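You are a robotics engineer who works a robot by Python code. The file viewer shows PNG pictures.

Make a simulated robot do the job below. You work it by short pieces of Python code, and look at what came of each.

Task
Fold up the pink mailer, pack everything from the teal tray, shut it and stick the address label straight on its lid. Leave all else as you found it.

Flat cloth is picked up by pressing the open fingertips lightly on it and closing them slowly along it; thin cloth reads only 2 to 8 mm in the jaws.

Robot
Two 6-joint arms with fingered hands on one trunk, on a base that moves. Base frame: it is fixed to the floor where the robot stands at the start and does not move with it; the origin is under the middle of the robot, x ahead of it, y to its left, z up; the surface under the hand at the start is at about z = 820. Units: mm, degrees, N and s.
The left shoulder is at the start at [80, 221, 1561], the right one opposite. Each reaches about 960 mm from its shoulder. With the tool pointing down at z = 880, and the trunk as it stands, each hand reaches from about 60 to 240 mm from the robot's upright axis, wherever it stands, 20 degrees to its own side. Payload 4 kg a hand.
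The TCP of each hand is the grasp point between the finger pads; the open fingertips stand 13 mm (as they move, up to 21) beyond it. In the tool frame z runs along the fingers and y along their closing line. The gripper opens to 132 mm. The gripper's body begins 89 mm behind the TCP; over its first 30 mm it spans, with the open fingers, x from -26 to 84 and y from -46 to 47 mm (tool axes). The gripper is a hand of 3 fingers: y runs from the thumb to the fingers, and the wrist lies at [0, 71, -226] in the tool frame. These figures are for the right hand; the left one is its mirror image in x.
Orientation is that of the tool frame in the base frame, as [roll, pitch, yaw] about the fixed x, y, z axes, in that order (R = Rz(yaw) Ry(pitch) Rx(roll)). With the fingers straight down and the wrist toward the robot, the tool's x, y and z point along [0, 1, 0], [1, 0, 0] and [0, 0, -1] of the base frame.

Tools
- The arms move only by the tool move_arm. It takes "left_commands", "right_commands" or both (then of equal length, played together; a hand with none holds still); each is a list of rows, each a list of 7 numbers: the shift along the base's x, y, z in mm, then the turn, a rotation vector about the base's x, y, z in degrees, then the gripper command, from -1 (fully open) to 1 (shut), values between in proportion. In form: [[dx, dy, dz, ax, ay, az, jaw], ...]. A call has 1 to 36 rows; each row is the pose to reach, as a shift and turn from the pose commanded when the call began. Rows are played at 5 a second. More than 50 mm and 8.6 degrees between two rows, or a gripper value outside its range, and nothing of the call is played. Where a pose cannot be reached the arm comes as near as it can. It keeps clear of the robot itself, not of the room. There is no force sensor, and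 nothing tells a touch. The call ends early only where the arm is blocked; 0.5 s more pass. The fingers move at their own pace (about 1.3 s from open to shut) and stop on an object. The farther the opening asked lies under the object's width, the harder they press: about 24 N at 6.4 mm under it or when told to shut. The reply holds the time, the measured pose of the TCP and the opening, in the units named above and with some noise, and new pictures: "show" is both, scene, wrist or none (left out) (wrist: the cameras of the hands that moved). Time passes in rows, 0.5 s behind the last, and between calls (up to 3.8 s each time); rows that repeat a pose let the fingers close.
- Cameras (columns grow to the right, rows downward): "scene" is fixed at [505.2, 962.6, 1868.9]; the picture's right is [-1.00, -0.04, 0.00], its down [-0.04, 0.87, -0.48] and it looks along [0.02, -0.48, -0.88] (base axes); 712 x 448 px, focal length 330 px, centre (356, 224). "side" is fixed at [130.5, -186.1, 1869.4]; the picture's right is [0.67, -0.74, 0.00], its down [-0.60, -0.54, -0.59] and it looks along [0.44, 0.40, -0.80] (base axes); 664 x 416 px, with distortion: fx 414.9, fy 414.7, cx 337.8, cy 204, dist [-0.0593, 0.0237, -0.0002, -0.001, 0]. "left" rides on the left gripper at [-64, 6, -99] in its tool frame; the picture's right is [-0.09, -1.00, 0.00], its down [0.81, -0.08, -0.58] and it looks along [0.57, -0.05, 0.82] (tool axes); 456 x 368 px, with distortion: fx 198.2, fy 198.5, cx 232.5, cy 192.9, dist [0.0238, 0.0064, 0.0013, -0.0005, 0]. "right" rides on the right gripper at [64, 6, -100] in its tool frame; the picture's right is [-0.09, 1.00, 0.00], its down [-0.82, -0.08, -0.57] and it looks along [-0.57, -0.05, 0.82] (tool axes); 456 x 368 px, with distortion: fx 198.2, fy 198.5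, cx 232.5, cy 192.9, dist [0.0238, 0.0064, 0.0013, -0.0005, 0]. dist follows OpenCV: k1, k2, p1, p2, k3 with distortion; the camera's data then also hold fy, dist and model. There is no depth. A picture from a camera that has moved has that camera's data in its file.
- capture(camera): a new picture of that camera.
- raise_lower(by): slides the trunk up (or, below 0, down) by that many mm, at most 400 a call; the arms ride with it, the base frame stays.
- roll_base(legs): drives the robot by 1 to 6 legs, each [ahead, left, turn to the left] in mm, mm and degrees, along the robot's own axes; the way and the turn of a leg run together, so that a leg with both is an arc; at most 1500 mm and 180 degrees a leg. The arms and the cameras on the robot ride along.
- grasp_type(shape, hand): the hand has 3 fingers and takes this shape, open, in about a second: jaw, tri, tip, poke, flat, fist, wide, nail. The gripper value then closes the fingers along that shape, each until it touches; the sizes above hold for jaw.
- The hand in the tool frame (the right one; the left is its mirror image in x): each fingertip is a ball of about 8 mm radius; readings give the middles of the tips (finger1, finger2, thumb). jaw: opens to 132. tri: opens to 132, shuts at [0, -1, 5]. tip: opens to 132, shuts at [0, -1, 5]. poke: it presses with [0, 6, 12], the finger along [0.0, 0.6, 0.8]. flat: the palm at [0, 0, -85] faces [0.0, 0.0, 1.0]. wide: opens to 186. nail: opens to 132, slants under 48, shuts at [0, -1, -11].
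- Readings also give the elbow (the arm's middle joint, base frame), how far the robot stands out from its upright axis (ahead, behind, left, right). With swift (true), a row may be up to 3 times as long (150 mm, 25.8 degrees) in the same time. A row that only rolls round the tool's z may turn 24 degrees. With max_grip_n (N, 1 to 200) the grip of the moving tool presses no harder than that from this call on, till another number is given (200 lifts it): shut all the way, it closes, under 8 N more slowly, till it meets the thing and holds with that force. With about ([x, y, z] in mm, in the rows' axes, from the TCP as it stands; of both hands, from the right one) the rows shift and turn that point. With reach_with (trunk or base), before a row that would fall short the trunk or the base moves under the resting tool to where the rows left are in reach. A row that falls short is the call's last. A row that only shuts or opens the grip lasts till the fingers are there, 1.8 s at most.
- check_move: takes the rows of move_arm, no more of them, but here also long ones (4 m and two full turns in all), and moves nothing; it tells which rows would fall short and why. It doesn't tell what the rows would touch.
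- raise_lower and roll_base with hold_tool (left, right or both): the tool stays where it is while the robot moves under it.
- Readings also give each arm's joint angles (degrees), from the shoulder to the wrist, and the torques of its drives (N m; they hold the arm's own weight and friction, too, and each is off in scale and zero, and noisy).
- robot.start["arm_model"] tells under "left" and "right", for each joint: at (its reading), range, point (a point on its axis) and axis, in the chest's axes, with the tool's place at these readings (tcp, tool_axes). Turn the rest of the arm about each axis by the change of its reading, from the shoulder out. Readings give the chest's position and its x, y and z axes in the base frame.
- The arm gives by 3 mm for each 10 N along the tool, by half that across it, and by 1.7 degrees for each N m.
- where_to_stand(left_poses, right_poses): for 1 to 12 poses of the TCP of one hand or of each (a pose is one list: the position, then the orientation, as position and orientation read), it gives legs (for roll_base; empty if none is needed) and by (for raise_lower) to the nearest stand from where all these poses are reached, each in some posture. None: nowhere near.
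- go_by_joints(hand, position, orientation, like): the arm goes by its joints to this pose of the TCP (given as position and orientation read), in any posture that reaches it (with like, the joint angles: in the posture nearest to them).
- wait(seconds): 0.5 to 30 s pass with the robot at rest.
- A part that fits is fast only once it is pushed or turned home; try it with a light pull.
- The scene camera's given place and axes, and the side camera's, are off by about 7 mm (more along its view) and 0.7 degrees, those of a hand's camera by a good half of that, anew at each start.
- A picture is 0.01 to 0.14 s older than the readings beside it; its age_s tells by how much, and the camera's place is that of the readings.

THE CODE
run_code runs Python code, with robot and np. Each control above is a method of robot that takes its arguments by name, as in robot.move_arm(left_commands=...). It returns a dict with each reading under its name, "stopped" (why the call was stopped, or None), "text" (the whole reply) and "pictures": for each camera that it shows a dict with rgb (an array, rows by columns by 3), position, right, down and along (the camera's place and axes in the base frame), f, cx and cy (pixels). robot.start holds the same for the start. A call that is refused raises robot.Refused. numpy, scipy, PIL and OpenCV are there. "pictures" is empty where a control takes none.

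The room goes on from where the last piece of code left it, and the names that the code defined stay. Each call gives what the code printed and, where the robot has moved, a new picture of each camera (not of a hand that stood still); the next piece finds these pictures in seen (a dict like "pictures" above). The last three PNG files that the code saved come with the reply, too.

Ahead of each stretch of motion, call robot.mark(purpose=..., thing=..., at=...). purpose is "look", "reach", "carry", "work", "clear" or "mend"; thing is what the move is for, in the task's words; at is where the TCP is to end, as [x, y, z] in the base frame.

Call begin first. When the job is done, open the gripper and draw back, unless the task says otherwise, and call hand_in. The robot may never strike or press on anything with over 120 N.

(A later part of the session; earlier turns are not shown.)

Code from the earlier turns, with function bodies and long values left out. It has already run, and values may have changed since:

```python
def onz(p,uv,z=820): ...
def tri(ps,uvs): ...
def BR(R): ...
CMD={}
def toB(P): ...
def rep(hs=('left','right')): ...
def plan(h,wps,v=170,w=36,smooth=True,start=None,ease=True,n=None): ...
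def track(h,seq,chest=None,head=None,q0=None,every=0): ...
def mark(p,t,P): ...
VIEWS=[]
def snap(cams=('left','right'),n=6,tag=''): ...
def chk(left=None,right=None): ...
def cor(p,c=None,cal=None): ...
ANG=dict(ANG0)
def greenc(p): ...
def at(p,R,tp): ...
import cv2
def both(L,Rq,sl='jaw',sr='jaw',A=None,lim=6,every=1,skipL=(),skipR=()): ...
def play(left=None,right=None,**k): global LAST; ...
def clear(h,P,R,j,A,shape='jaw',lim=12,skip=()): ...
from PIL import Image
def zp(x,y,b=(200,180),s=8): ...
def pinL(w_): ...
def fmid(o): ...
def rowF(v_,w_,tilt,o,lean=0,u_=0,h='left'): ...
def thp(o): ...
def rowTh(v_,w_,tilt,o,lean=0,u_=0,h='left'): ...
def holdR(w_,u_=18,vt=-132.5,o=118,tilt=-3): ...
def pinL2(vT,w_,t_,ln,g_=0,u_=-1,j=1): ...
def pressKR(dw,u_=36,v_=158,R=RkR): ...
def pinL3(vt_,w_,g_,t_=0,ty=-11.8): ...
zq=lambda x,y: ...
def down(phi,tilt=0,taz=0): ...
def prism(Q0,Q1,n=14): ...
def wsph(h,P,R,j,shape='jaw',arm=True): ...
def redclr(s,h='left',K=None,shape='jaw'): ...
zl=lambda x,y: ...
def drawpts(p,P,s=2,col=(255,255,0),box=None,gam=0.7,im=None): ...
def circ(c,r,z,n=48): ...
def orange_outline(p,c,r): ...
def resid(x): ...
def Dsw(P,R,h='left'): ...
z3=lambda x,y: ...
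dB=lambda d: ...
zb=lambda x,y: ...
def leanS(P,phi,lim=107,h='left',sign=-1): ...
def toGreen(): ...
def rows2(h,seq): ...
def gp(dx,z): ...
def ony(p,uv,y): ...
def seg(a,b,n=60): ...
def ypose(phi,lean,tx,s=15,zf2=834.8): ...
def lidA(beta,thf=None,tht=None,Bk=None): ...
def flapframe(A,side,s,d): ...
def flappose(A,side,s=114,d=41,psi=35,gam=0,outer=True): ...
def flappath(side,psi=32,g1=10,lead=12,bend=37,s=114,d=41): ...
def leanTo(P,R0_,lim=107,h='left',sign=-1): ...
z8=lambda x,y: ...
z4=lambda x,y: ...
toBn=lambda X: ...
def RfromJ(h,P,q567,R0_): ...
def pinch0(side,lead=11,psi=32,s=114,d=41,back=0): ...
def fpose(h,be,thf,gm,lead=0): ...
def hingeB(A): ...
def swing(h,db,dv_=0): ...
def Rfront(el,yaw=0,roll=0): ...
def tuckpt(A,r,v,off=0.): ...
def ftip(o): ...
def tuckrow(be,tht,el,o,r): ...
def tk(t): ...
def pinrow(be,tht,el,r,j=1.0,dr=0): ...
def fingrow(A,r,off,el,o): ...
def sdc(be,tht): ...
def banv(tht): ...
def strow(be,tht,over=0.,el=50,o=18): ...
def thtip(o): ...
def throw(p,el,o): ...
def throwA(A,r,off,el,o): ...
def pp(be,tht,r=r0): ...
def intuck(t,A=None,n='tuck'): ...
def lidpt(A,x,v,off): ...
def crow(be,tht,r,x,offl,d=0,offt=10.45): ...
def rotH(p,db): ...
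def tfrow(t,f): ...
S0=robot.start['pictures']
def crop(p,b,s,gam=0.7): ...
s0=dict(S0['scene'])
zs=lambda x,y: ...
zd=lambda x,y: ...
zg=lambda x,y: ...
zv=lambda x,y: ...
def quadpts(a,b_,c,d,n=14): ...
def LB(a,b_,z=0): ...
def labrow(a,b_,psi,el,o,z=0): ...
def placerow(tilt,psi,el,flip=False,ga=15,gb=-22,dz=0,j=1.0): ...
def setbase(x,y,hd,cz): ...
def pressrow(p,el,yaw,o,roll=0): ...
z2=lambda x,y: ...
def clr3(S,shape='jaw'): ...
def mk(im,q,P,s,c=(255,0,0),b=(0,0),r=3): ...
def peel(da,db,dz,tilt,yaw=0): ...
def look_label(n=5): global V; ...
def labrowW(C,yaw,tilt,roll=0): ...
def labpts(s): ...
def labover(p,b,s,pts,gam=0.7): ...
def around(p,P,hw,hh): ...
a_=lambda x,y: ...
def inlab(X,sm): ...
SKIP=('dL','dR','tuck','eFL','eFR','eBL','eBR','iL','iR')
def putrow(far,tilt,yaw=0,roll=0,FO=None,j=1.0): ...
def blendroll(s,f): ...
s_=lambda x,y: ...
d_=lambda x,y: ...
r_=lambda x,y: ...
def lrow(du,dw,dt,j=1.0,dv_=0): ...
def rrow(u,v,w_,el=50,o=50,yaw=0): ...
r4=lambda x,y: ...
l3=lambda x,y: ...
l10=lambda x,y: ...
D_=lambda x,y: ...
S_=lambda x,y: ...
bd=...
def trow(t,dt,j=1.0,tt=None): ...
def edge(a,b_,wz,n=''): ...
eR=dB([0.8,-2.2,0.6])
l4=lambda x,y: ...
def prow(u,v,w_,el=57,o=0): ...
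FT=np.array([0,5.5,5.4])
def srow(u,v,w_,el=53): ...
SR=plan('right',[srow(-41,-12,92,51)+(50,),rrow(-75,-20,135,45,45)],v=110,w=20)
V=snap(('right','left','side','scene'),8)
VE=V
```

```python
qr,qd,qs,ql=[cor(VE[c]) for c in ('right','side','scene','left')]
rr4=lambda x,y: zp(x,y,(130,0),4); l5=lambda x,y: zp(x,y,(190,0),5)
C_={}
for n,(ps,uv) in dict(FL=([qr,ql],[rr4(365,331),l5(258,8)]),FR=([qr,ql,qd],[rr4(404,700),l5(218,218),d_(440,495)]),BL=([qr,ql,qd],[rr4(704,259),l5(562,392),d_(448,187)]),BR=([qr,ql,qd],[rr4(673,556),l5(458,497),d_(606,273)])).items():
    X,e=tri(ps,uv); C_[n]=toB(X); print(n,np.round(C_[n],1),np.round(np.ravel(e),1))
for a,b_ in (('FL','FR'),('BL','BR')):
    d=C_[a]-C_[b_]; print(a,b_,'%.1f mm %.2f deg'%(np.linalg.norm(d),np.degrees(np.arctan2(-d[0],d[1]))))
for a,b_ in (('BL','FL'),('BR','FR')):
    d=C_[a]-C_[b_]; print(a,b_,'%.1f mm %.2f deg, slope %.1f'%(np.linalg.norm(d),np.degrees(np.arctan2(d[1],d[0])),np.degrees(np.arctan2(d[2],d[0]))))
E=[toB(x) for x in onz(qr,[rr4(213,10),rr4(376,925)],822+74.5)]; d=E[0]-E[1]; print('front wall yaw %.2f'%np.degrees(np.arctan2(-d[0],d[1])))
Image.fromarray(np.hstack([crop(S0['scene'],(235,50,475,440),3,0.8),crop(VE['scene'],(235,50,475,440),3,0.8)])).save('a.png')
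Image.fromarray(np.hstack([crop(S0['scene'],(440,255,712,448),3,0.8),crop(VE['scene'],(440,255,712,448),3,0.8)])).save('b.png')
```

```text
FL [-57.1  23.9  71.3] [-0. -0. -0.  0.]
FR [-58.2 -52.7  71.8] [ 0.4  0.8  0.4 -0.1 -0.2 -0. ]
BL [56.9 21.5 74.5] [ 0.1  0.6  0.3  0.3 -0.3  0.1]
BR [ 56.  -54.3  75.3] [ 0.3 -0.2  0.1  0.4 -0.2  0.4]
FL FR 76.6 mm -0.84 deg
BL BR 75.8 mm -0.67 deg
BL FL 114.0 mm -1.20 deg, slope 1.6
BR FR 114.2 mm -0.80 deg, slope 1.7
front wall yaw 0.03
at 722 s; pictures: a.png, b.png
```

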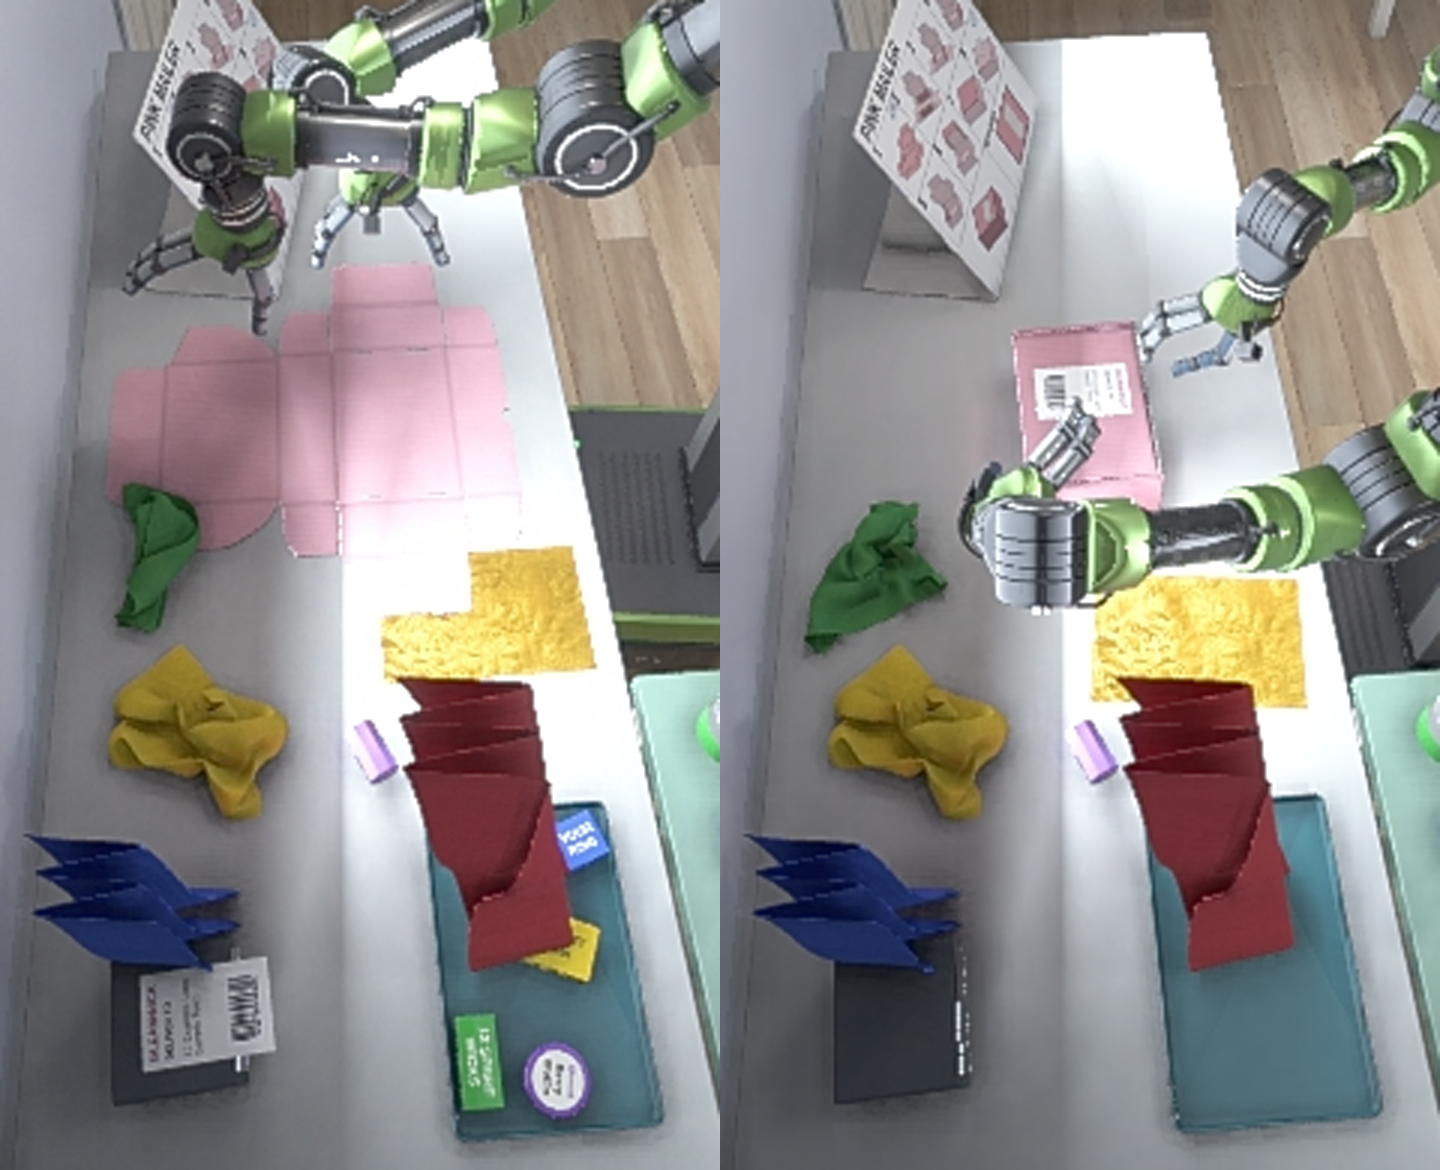

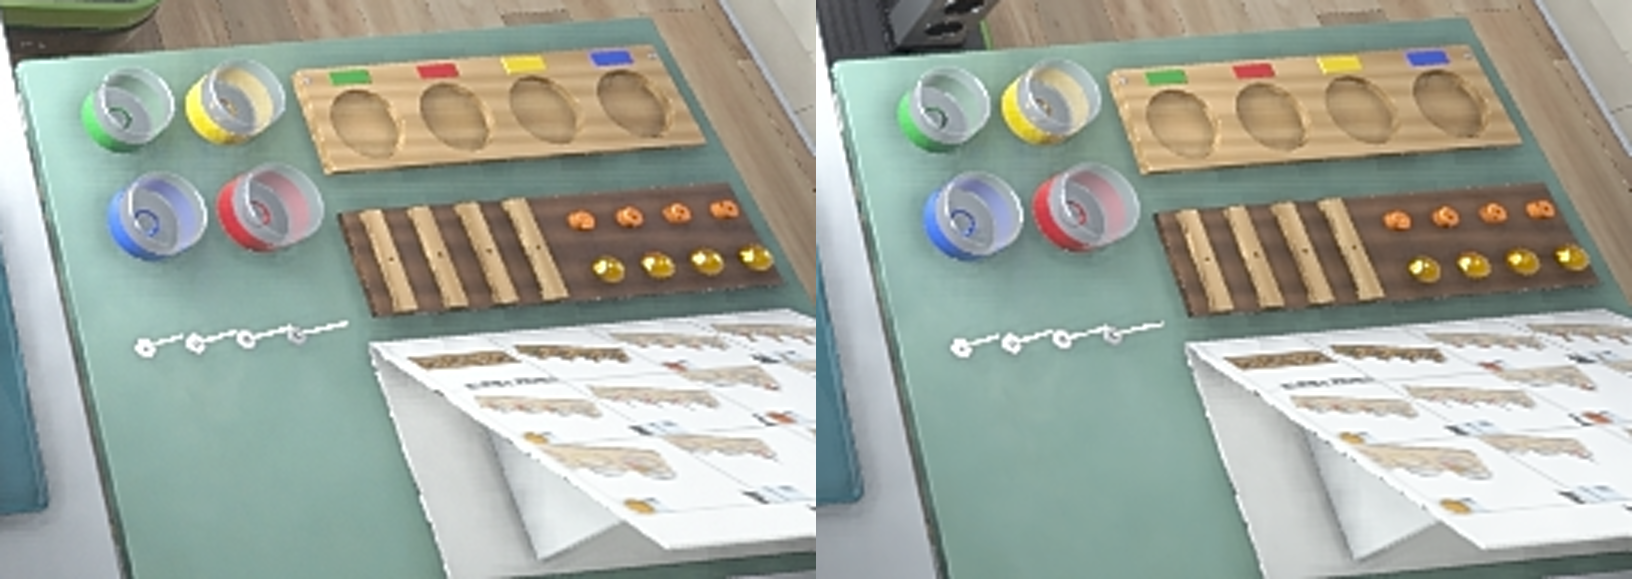

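```python
q0=cor(s0); z3s=lambda x,y: zp(x,y,(235,50),3)
def cmp(n,a,b_,z):
    A_=onz(q0,[z3s(*p) for p in a],z); B_=onz(qs,[z3s(p[0]-720,p[1]) for p in b_],z)
    an=lambda X: np.degrees(np.arctan2(*(X[1]-X[0])[[1,0]]))
    print(n,'shift',np.round(B_.mean(0)-A_.mean(0),1)[:2],'=%.0f mm'%np.linalg.norm(B_.mean(0)-A_.mean(0)),'turn %.1f'%(an(B_)-an(A_)))
cmp('foil',[(572,546),(385,680)],[(1298,578),(1091,700)],823)
cmp('tray',[(603,802),(457,1140)],[(1321,796),(1176,1132)],840)
cmp('dispenser',[(114,1104),(248,1086)],[(835,1102),(968,1087)],895)
print(greenc(s0),greenc(VE['scene']))
Image.fromarray(np.hstack([crop(S0['side'],(85,130,215,235),6,0.8),crop([p for p in VIEWS if p['cam']=='side' and True][-1],(85,130,215,235),6,0.8)])).save('a.png')
cand=[p for p in VIEWS[-140:] if p['cam']=='side']
def teal(p):
    f=p['rgb'][150:225,95:200].astype(int); return ((f[...,2]>f[...,0]+25)&(f[...,1]>f[...,0]+25)).sum()
pb_=max(cand,key=teal); Image.fromarray(crop(pb_,(85,130,215,235),8,0.7)).save('b.png')
```

```text
foil shift [ 4.9 33.3] =34 mm turn -5.3
tray shift [ 1.3 -6. ] =6 mm turn 0.1
dispenser shift [-0.3 -0.4] =1 mm turn -1.1
(array([777.34, 442.37, 845.  ]), 808) (array([776.91, 473.09, 845.  ]), 1248)
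at 722 s; pictures: a.png, b.png
```

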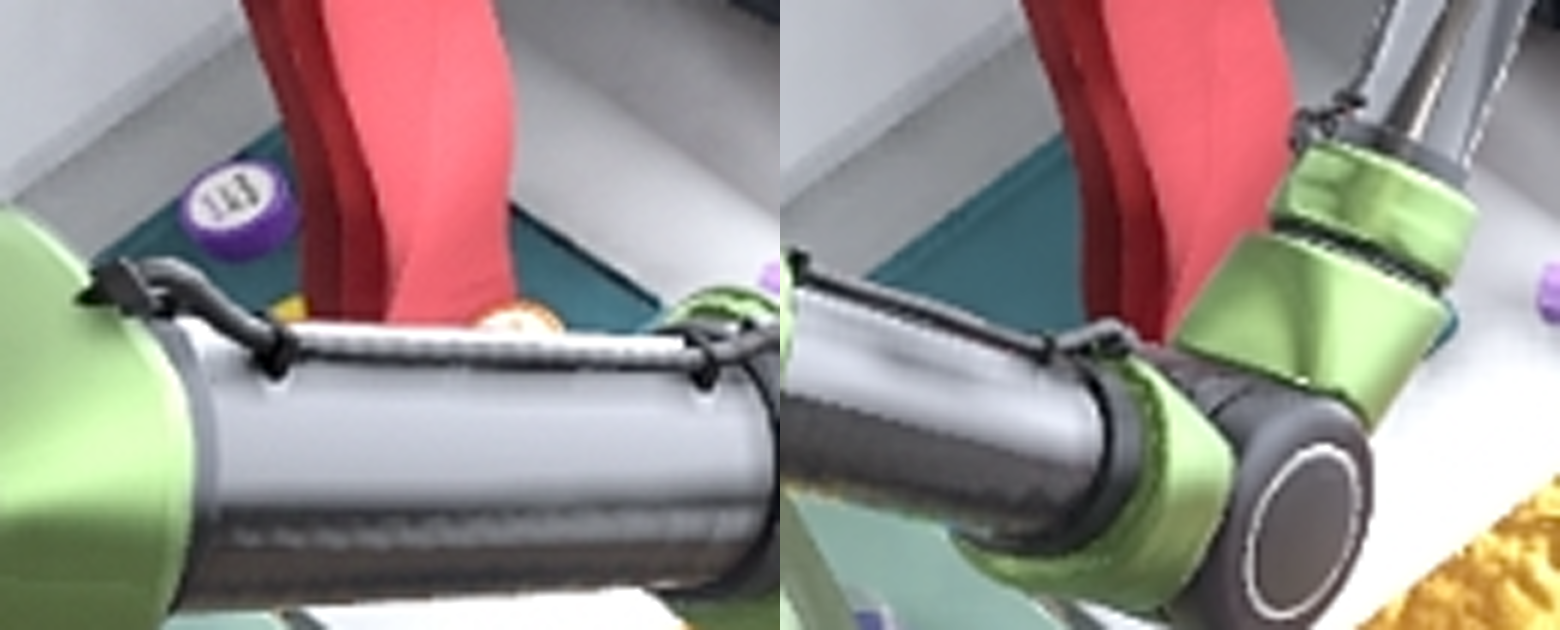

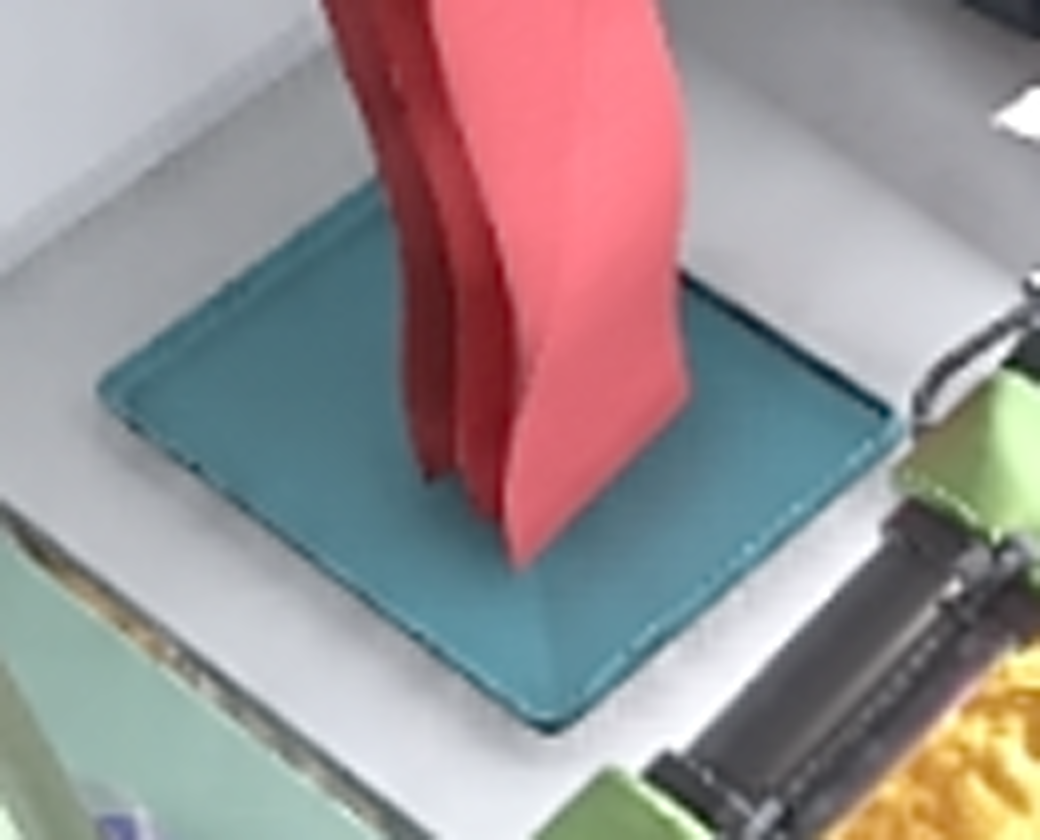

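```python
SR=plan('right',[rrow(-95,-95,235,34,120)],v=130,w=20)
PL,RL=CMD['left']; SL=plan('left',[(PL+dB([0,15,35]),RL,-1.0)],v=50,w=20)
SR=[(p,R,j) for p,R,j in SR[:-1]]+[(SR[-1][0],SR[-1][1],-1.0)]
both(SL,SR,lim=25,skipL=SKIP,skipR=SKIP); track('right',SR); track('left',SL); clr3(SL)
if chk(SL,SR):
    mark('clear','pink mailer: hands clear',SR[-1][0])
    play(SL,SR); rep()
    V=snap(('right','side','scene'),6)
    Image.fromarray(crop(V['right'],(0,0,456,368),2,0.9)).save('r.png')
    Image.fromarray(crop(V['side'],bd,7,1.0)).save('b.png')
```

```text
hand-hand min (211, 'f1tip', 'cam') row 0 of 6
right 6 rows, margin 5.3 max step 3.9 end [-37. -29. 142.  -9. -99.  31.]
left 5 rows, margin 11.4 max step 1.2 end [  19.   22.   96.   45. -104. -135.]
red (57, 'wrist') row 4; blue (206, 'neck') row 0; side (191, 'fore') row 0; yel (171, 'th1') row 0; low 1020.0 armarm 304
check: ok
t 723.7 stopped None chest [47.7, 201.9, 1437.3]
left tcpB [ 66.7 185.1 272.2] err [ 1.6  1.4 -4.1] [-0.  0. -0.] open 131.6 jaw
   tips tool [[-12.1, 73.6, 5.1], [11.9, 74.8, 5.9], [0.0, -74.2, 4.7]] 
   tips box [[1.2, 182.7, 308.2], [13.6, 170.2, 324.5], [123.1, 184.9, 223.8]]
   q [18.7, 21.8, 0.0, 96.6, 45.0, -103.7, -135.4] tau [-1.64, 15.21, -1.43, 6.62, 0.69, 0.23, -0.05]
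right tcpB [-137.1  -93.8  181.6] err [ 0.9 -1.   0.8] [-0.1  0.2 -0.4] open 129.2 jaw
   tips tool [[12.0, 71.8, 5.5], [-11.6, 72.6, 6.3], [-0.4, -72.3, 4.0]] 
   tips box [[-92.1, -82.0, 237.9], [-91.1, -105.6, 238.1], [-174.4, -94.0, 119.6]]
   q [-37.7, -29.9, 0.0, 142.4, -9.1, -99.2, 32.0] tau [-0.87, -0.05, 0.44, 7.09, -0.33, 0.39, 0.11]
at 724 s; pictures: scene, right, left, side, r.png, b.png
```

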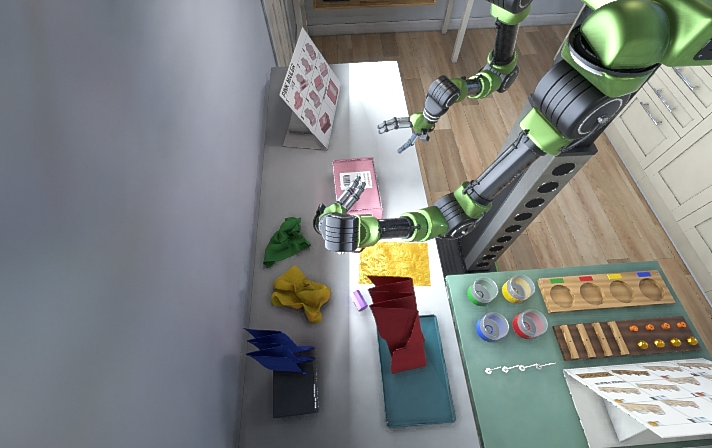

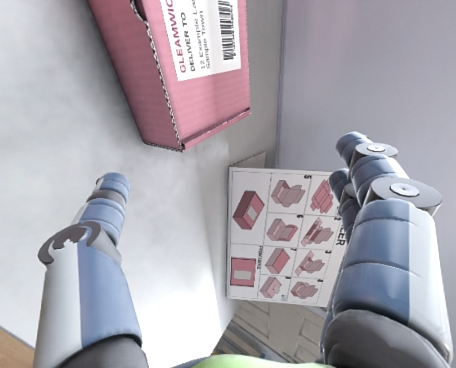

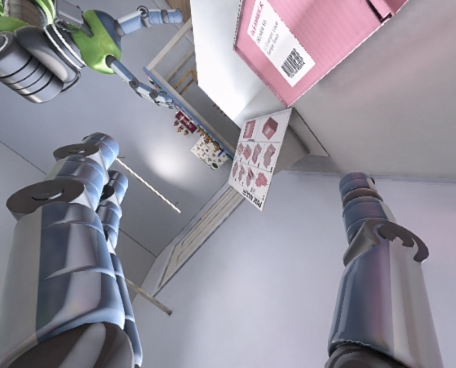

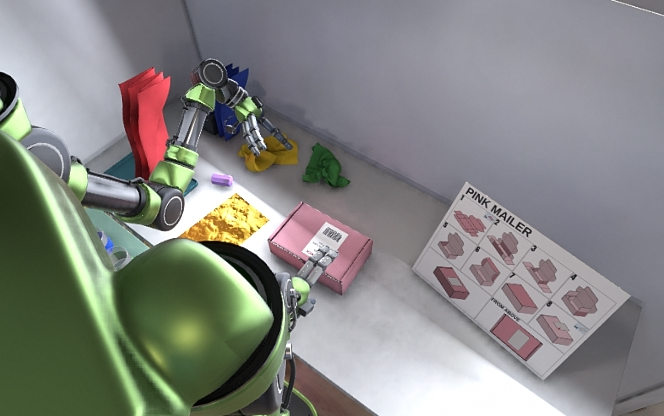

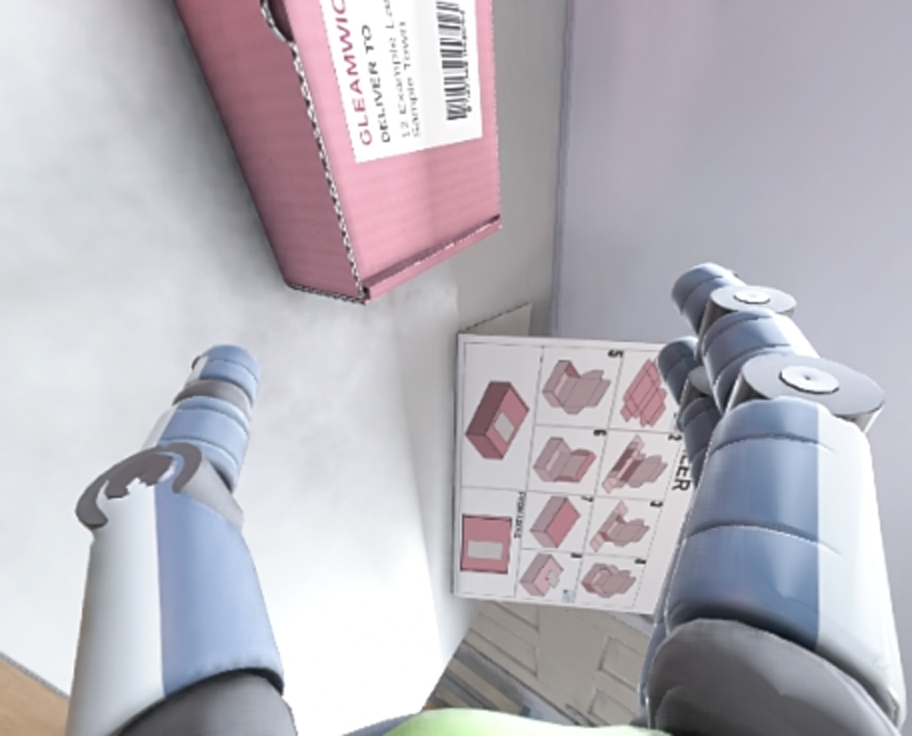

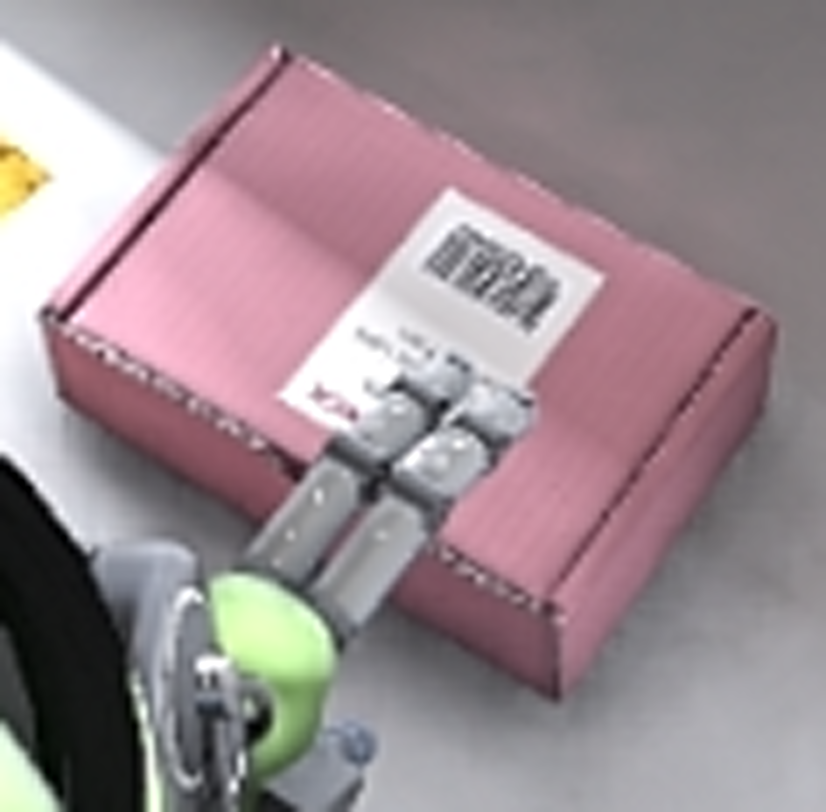

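```python
from PIL import Image
for cam in ["scene","side"]:
    r = robot.capture(camera=cam)
    p = r["pictures"][cam]
    im = Image.fromarray(np.asarray(p["rgb"]).astype(np.uint8))
    im = im.resize((im.width*2, im.height*2), Image.LANCZOS)
    im.save(f"final_{cam}.png")
print(r["text"][:1500])
```

```text
taken
at 724 s; pictures: final_scene.png, final_side.png
```

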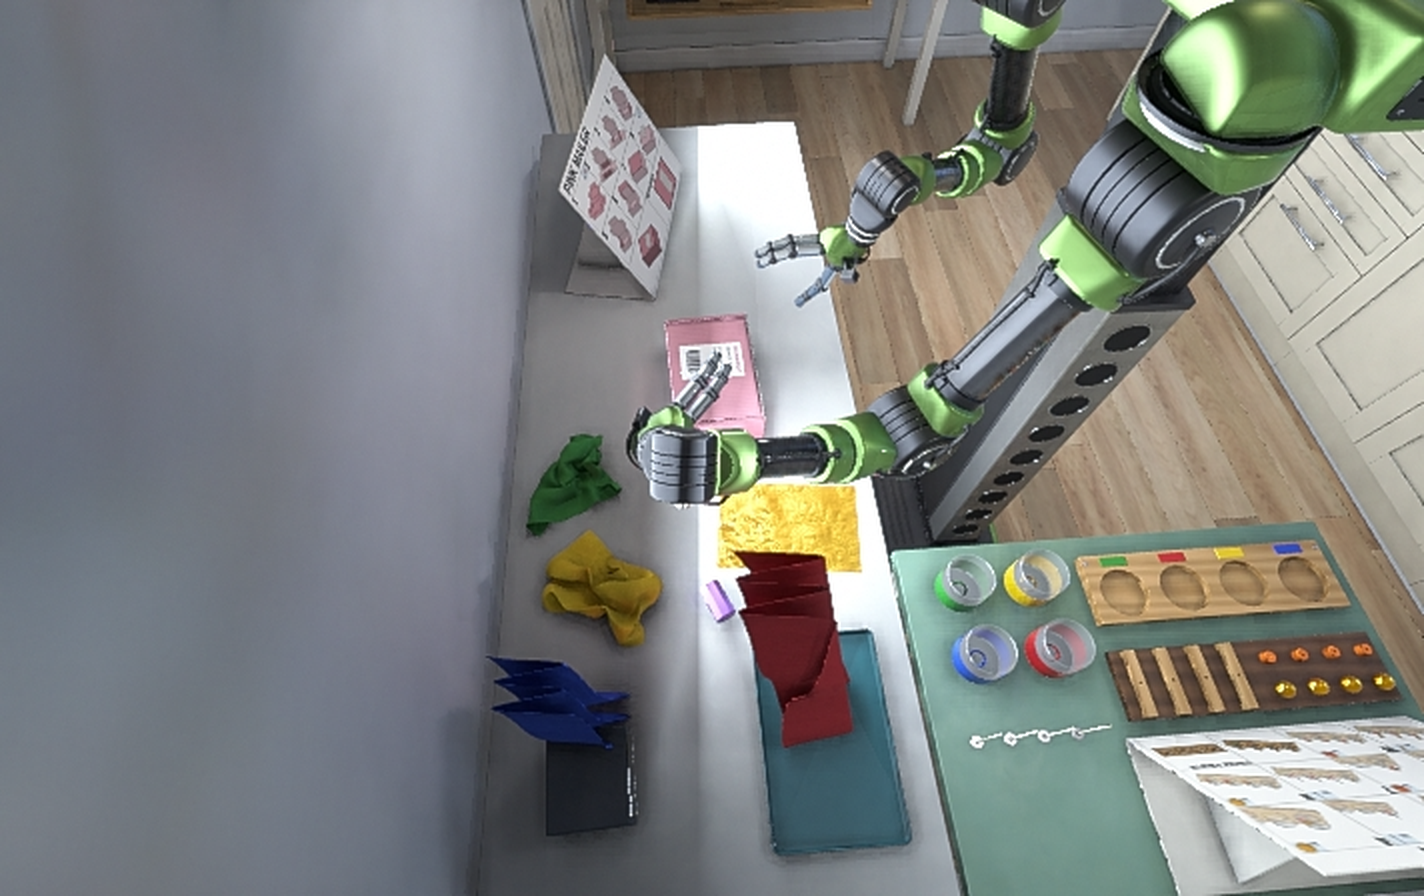

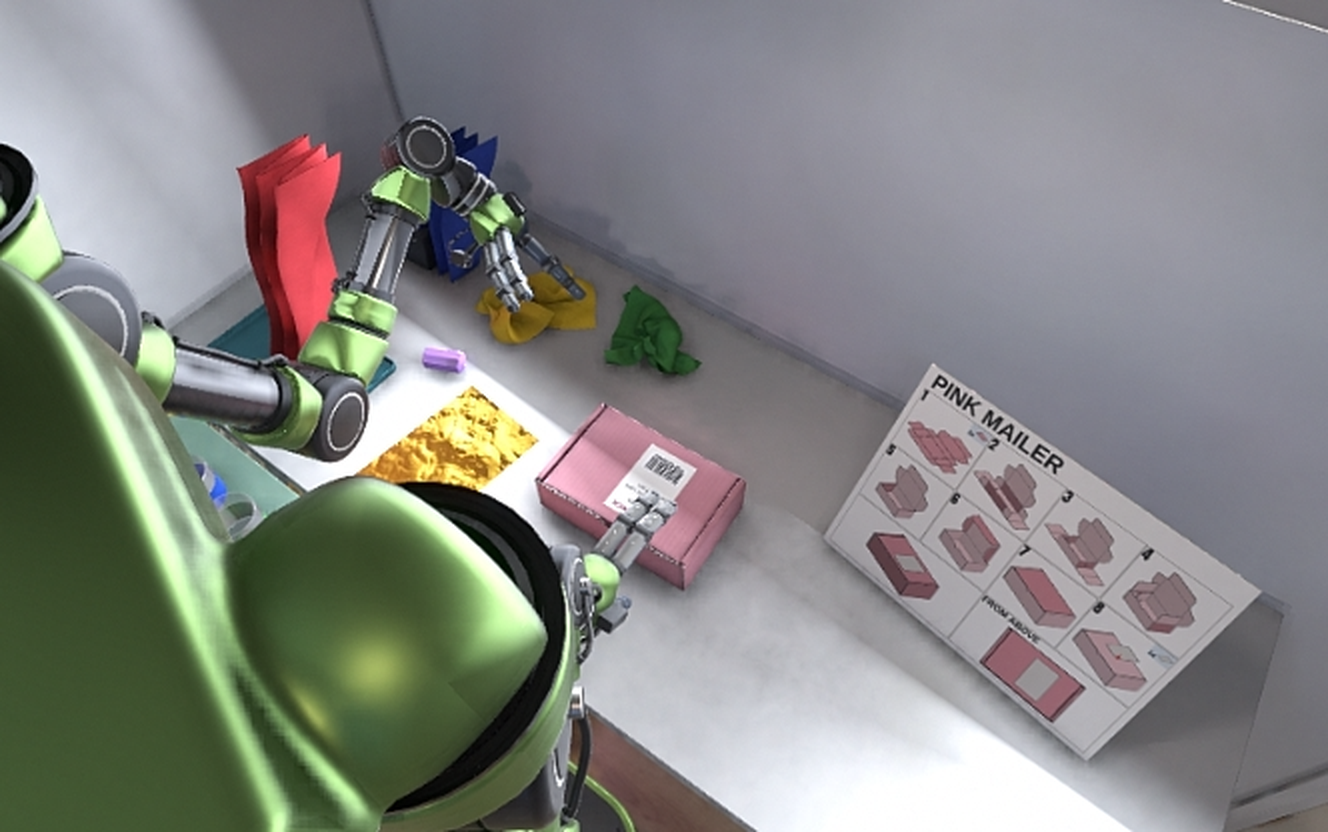

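Request:
hand_in()

```text
Handed in.
```

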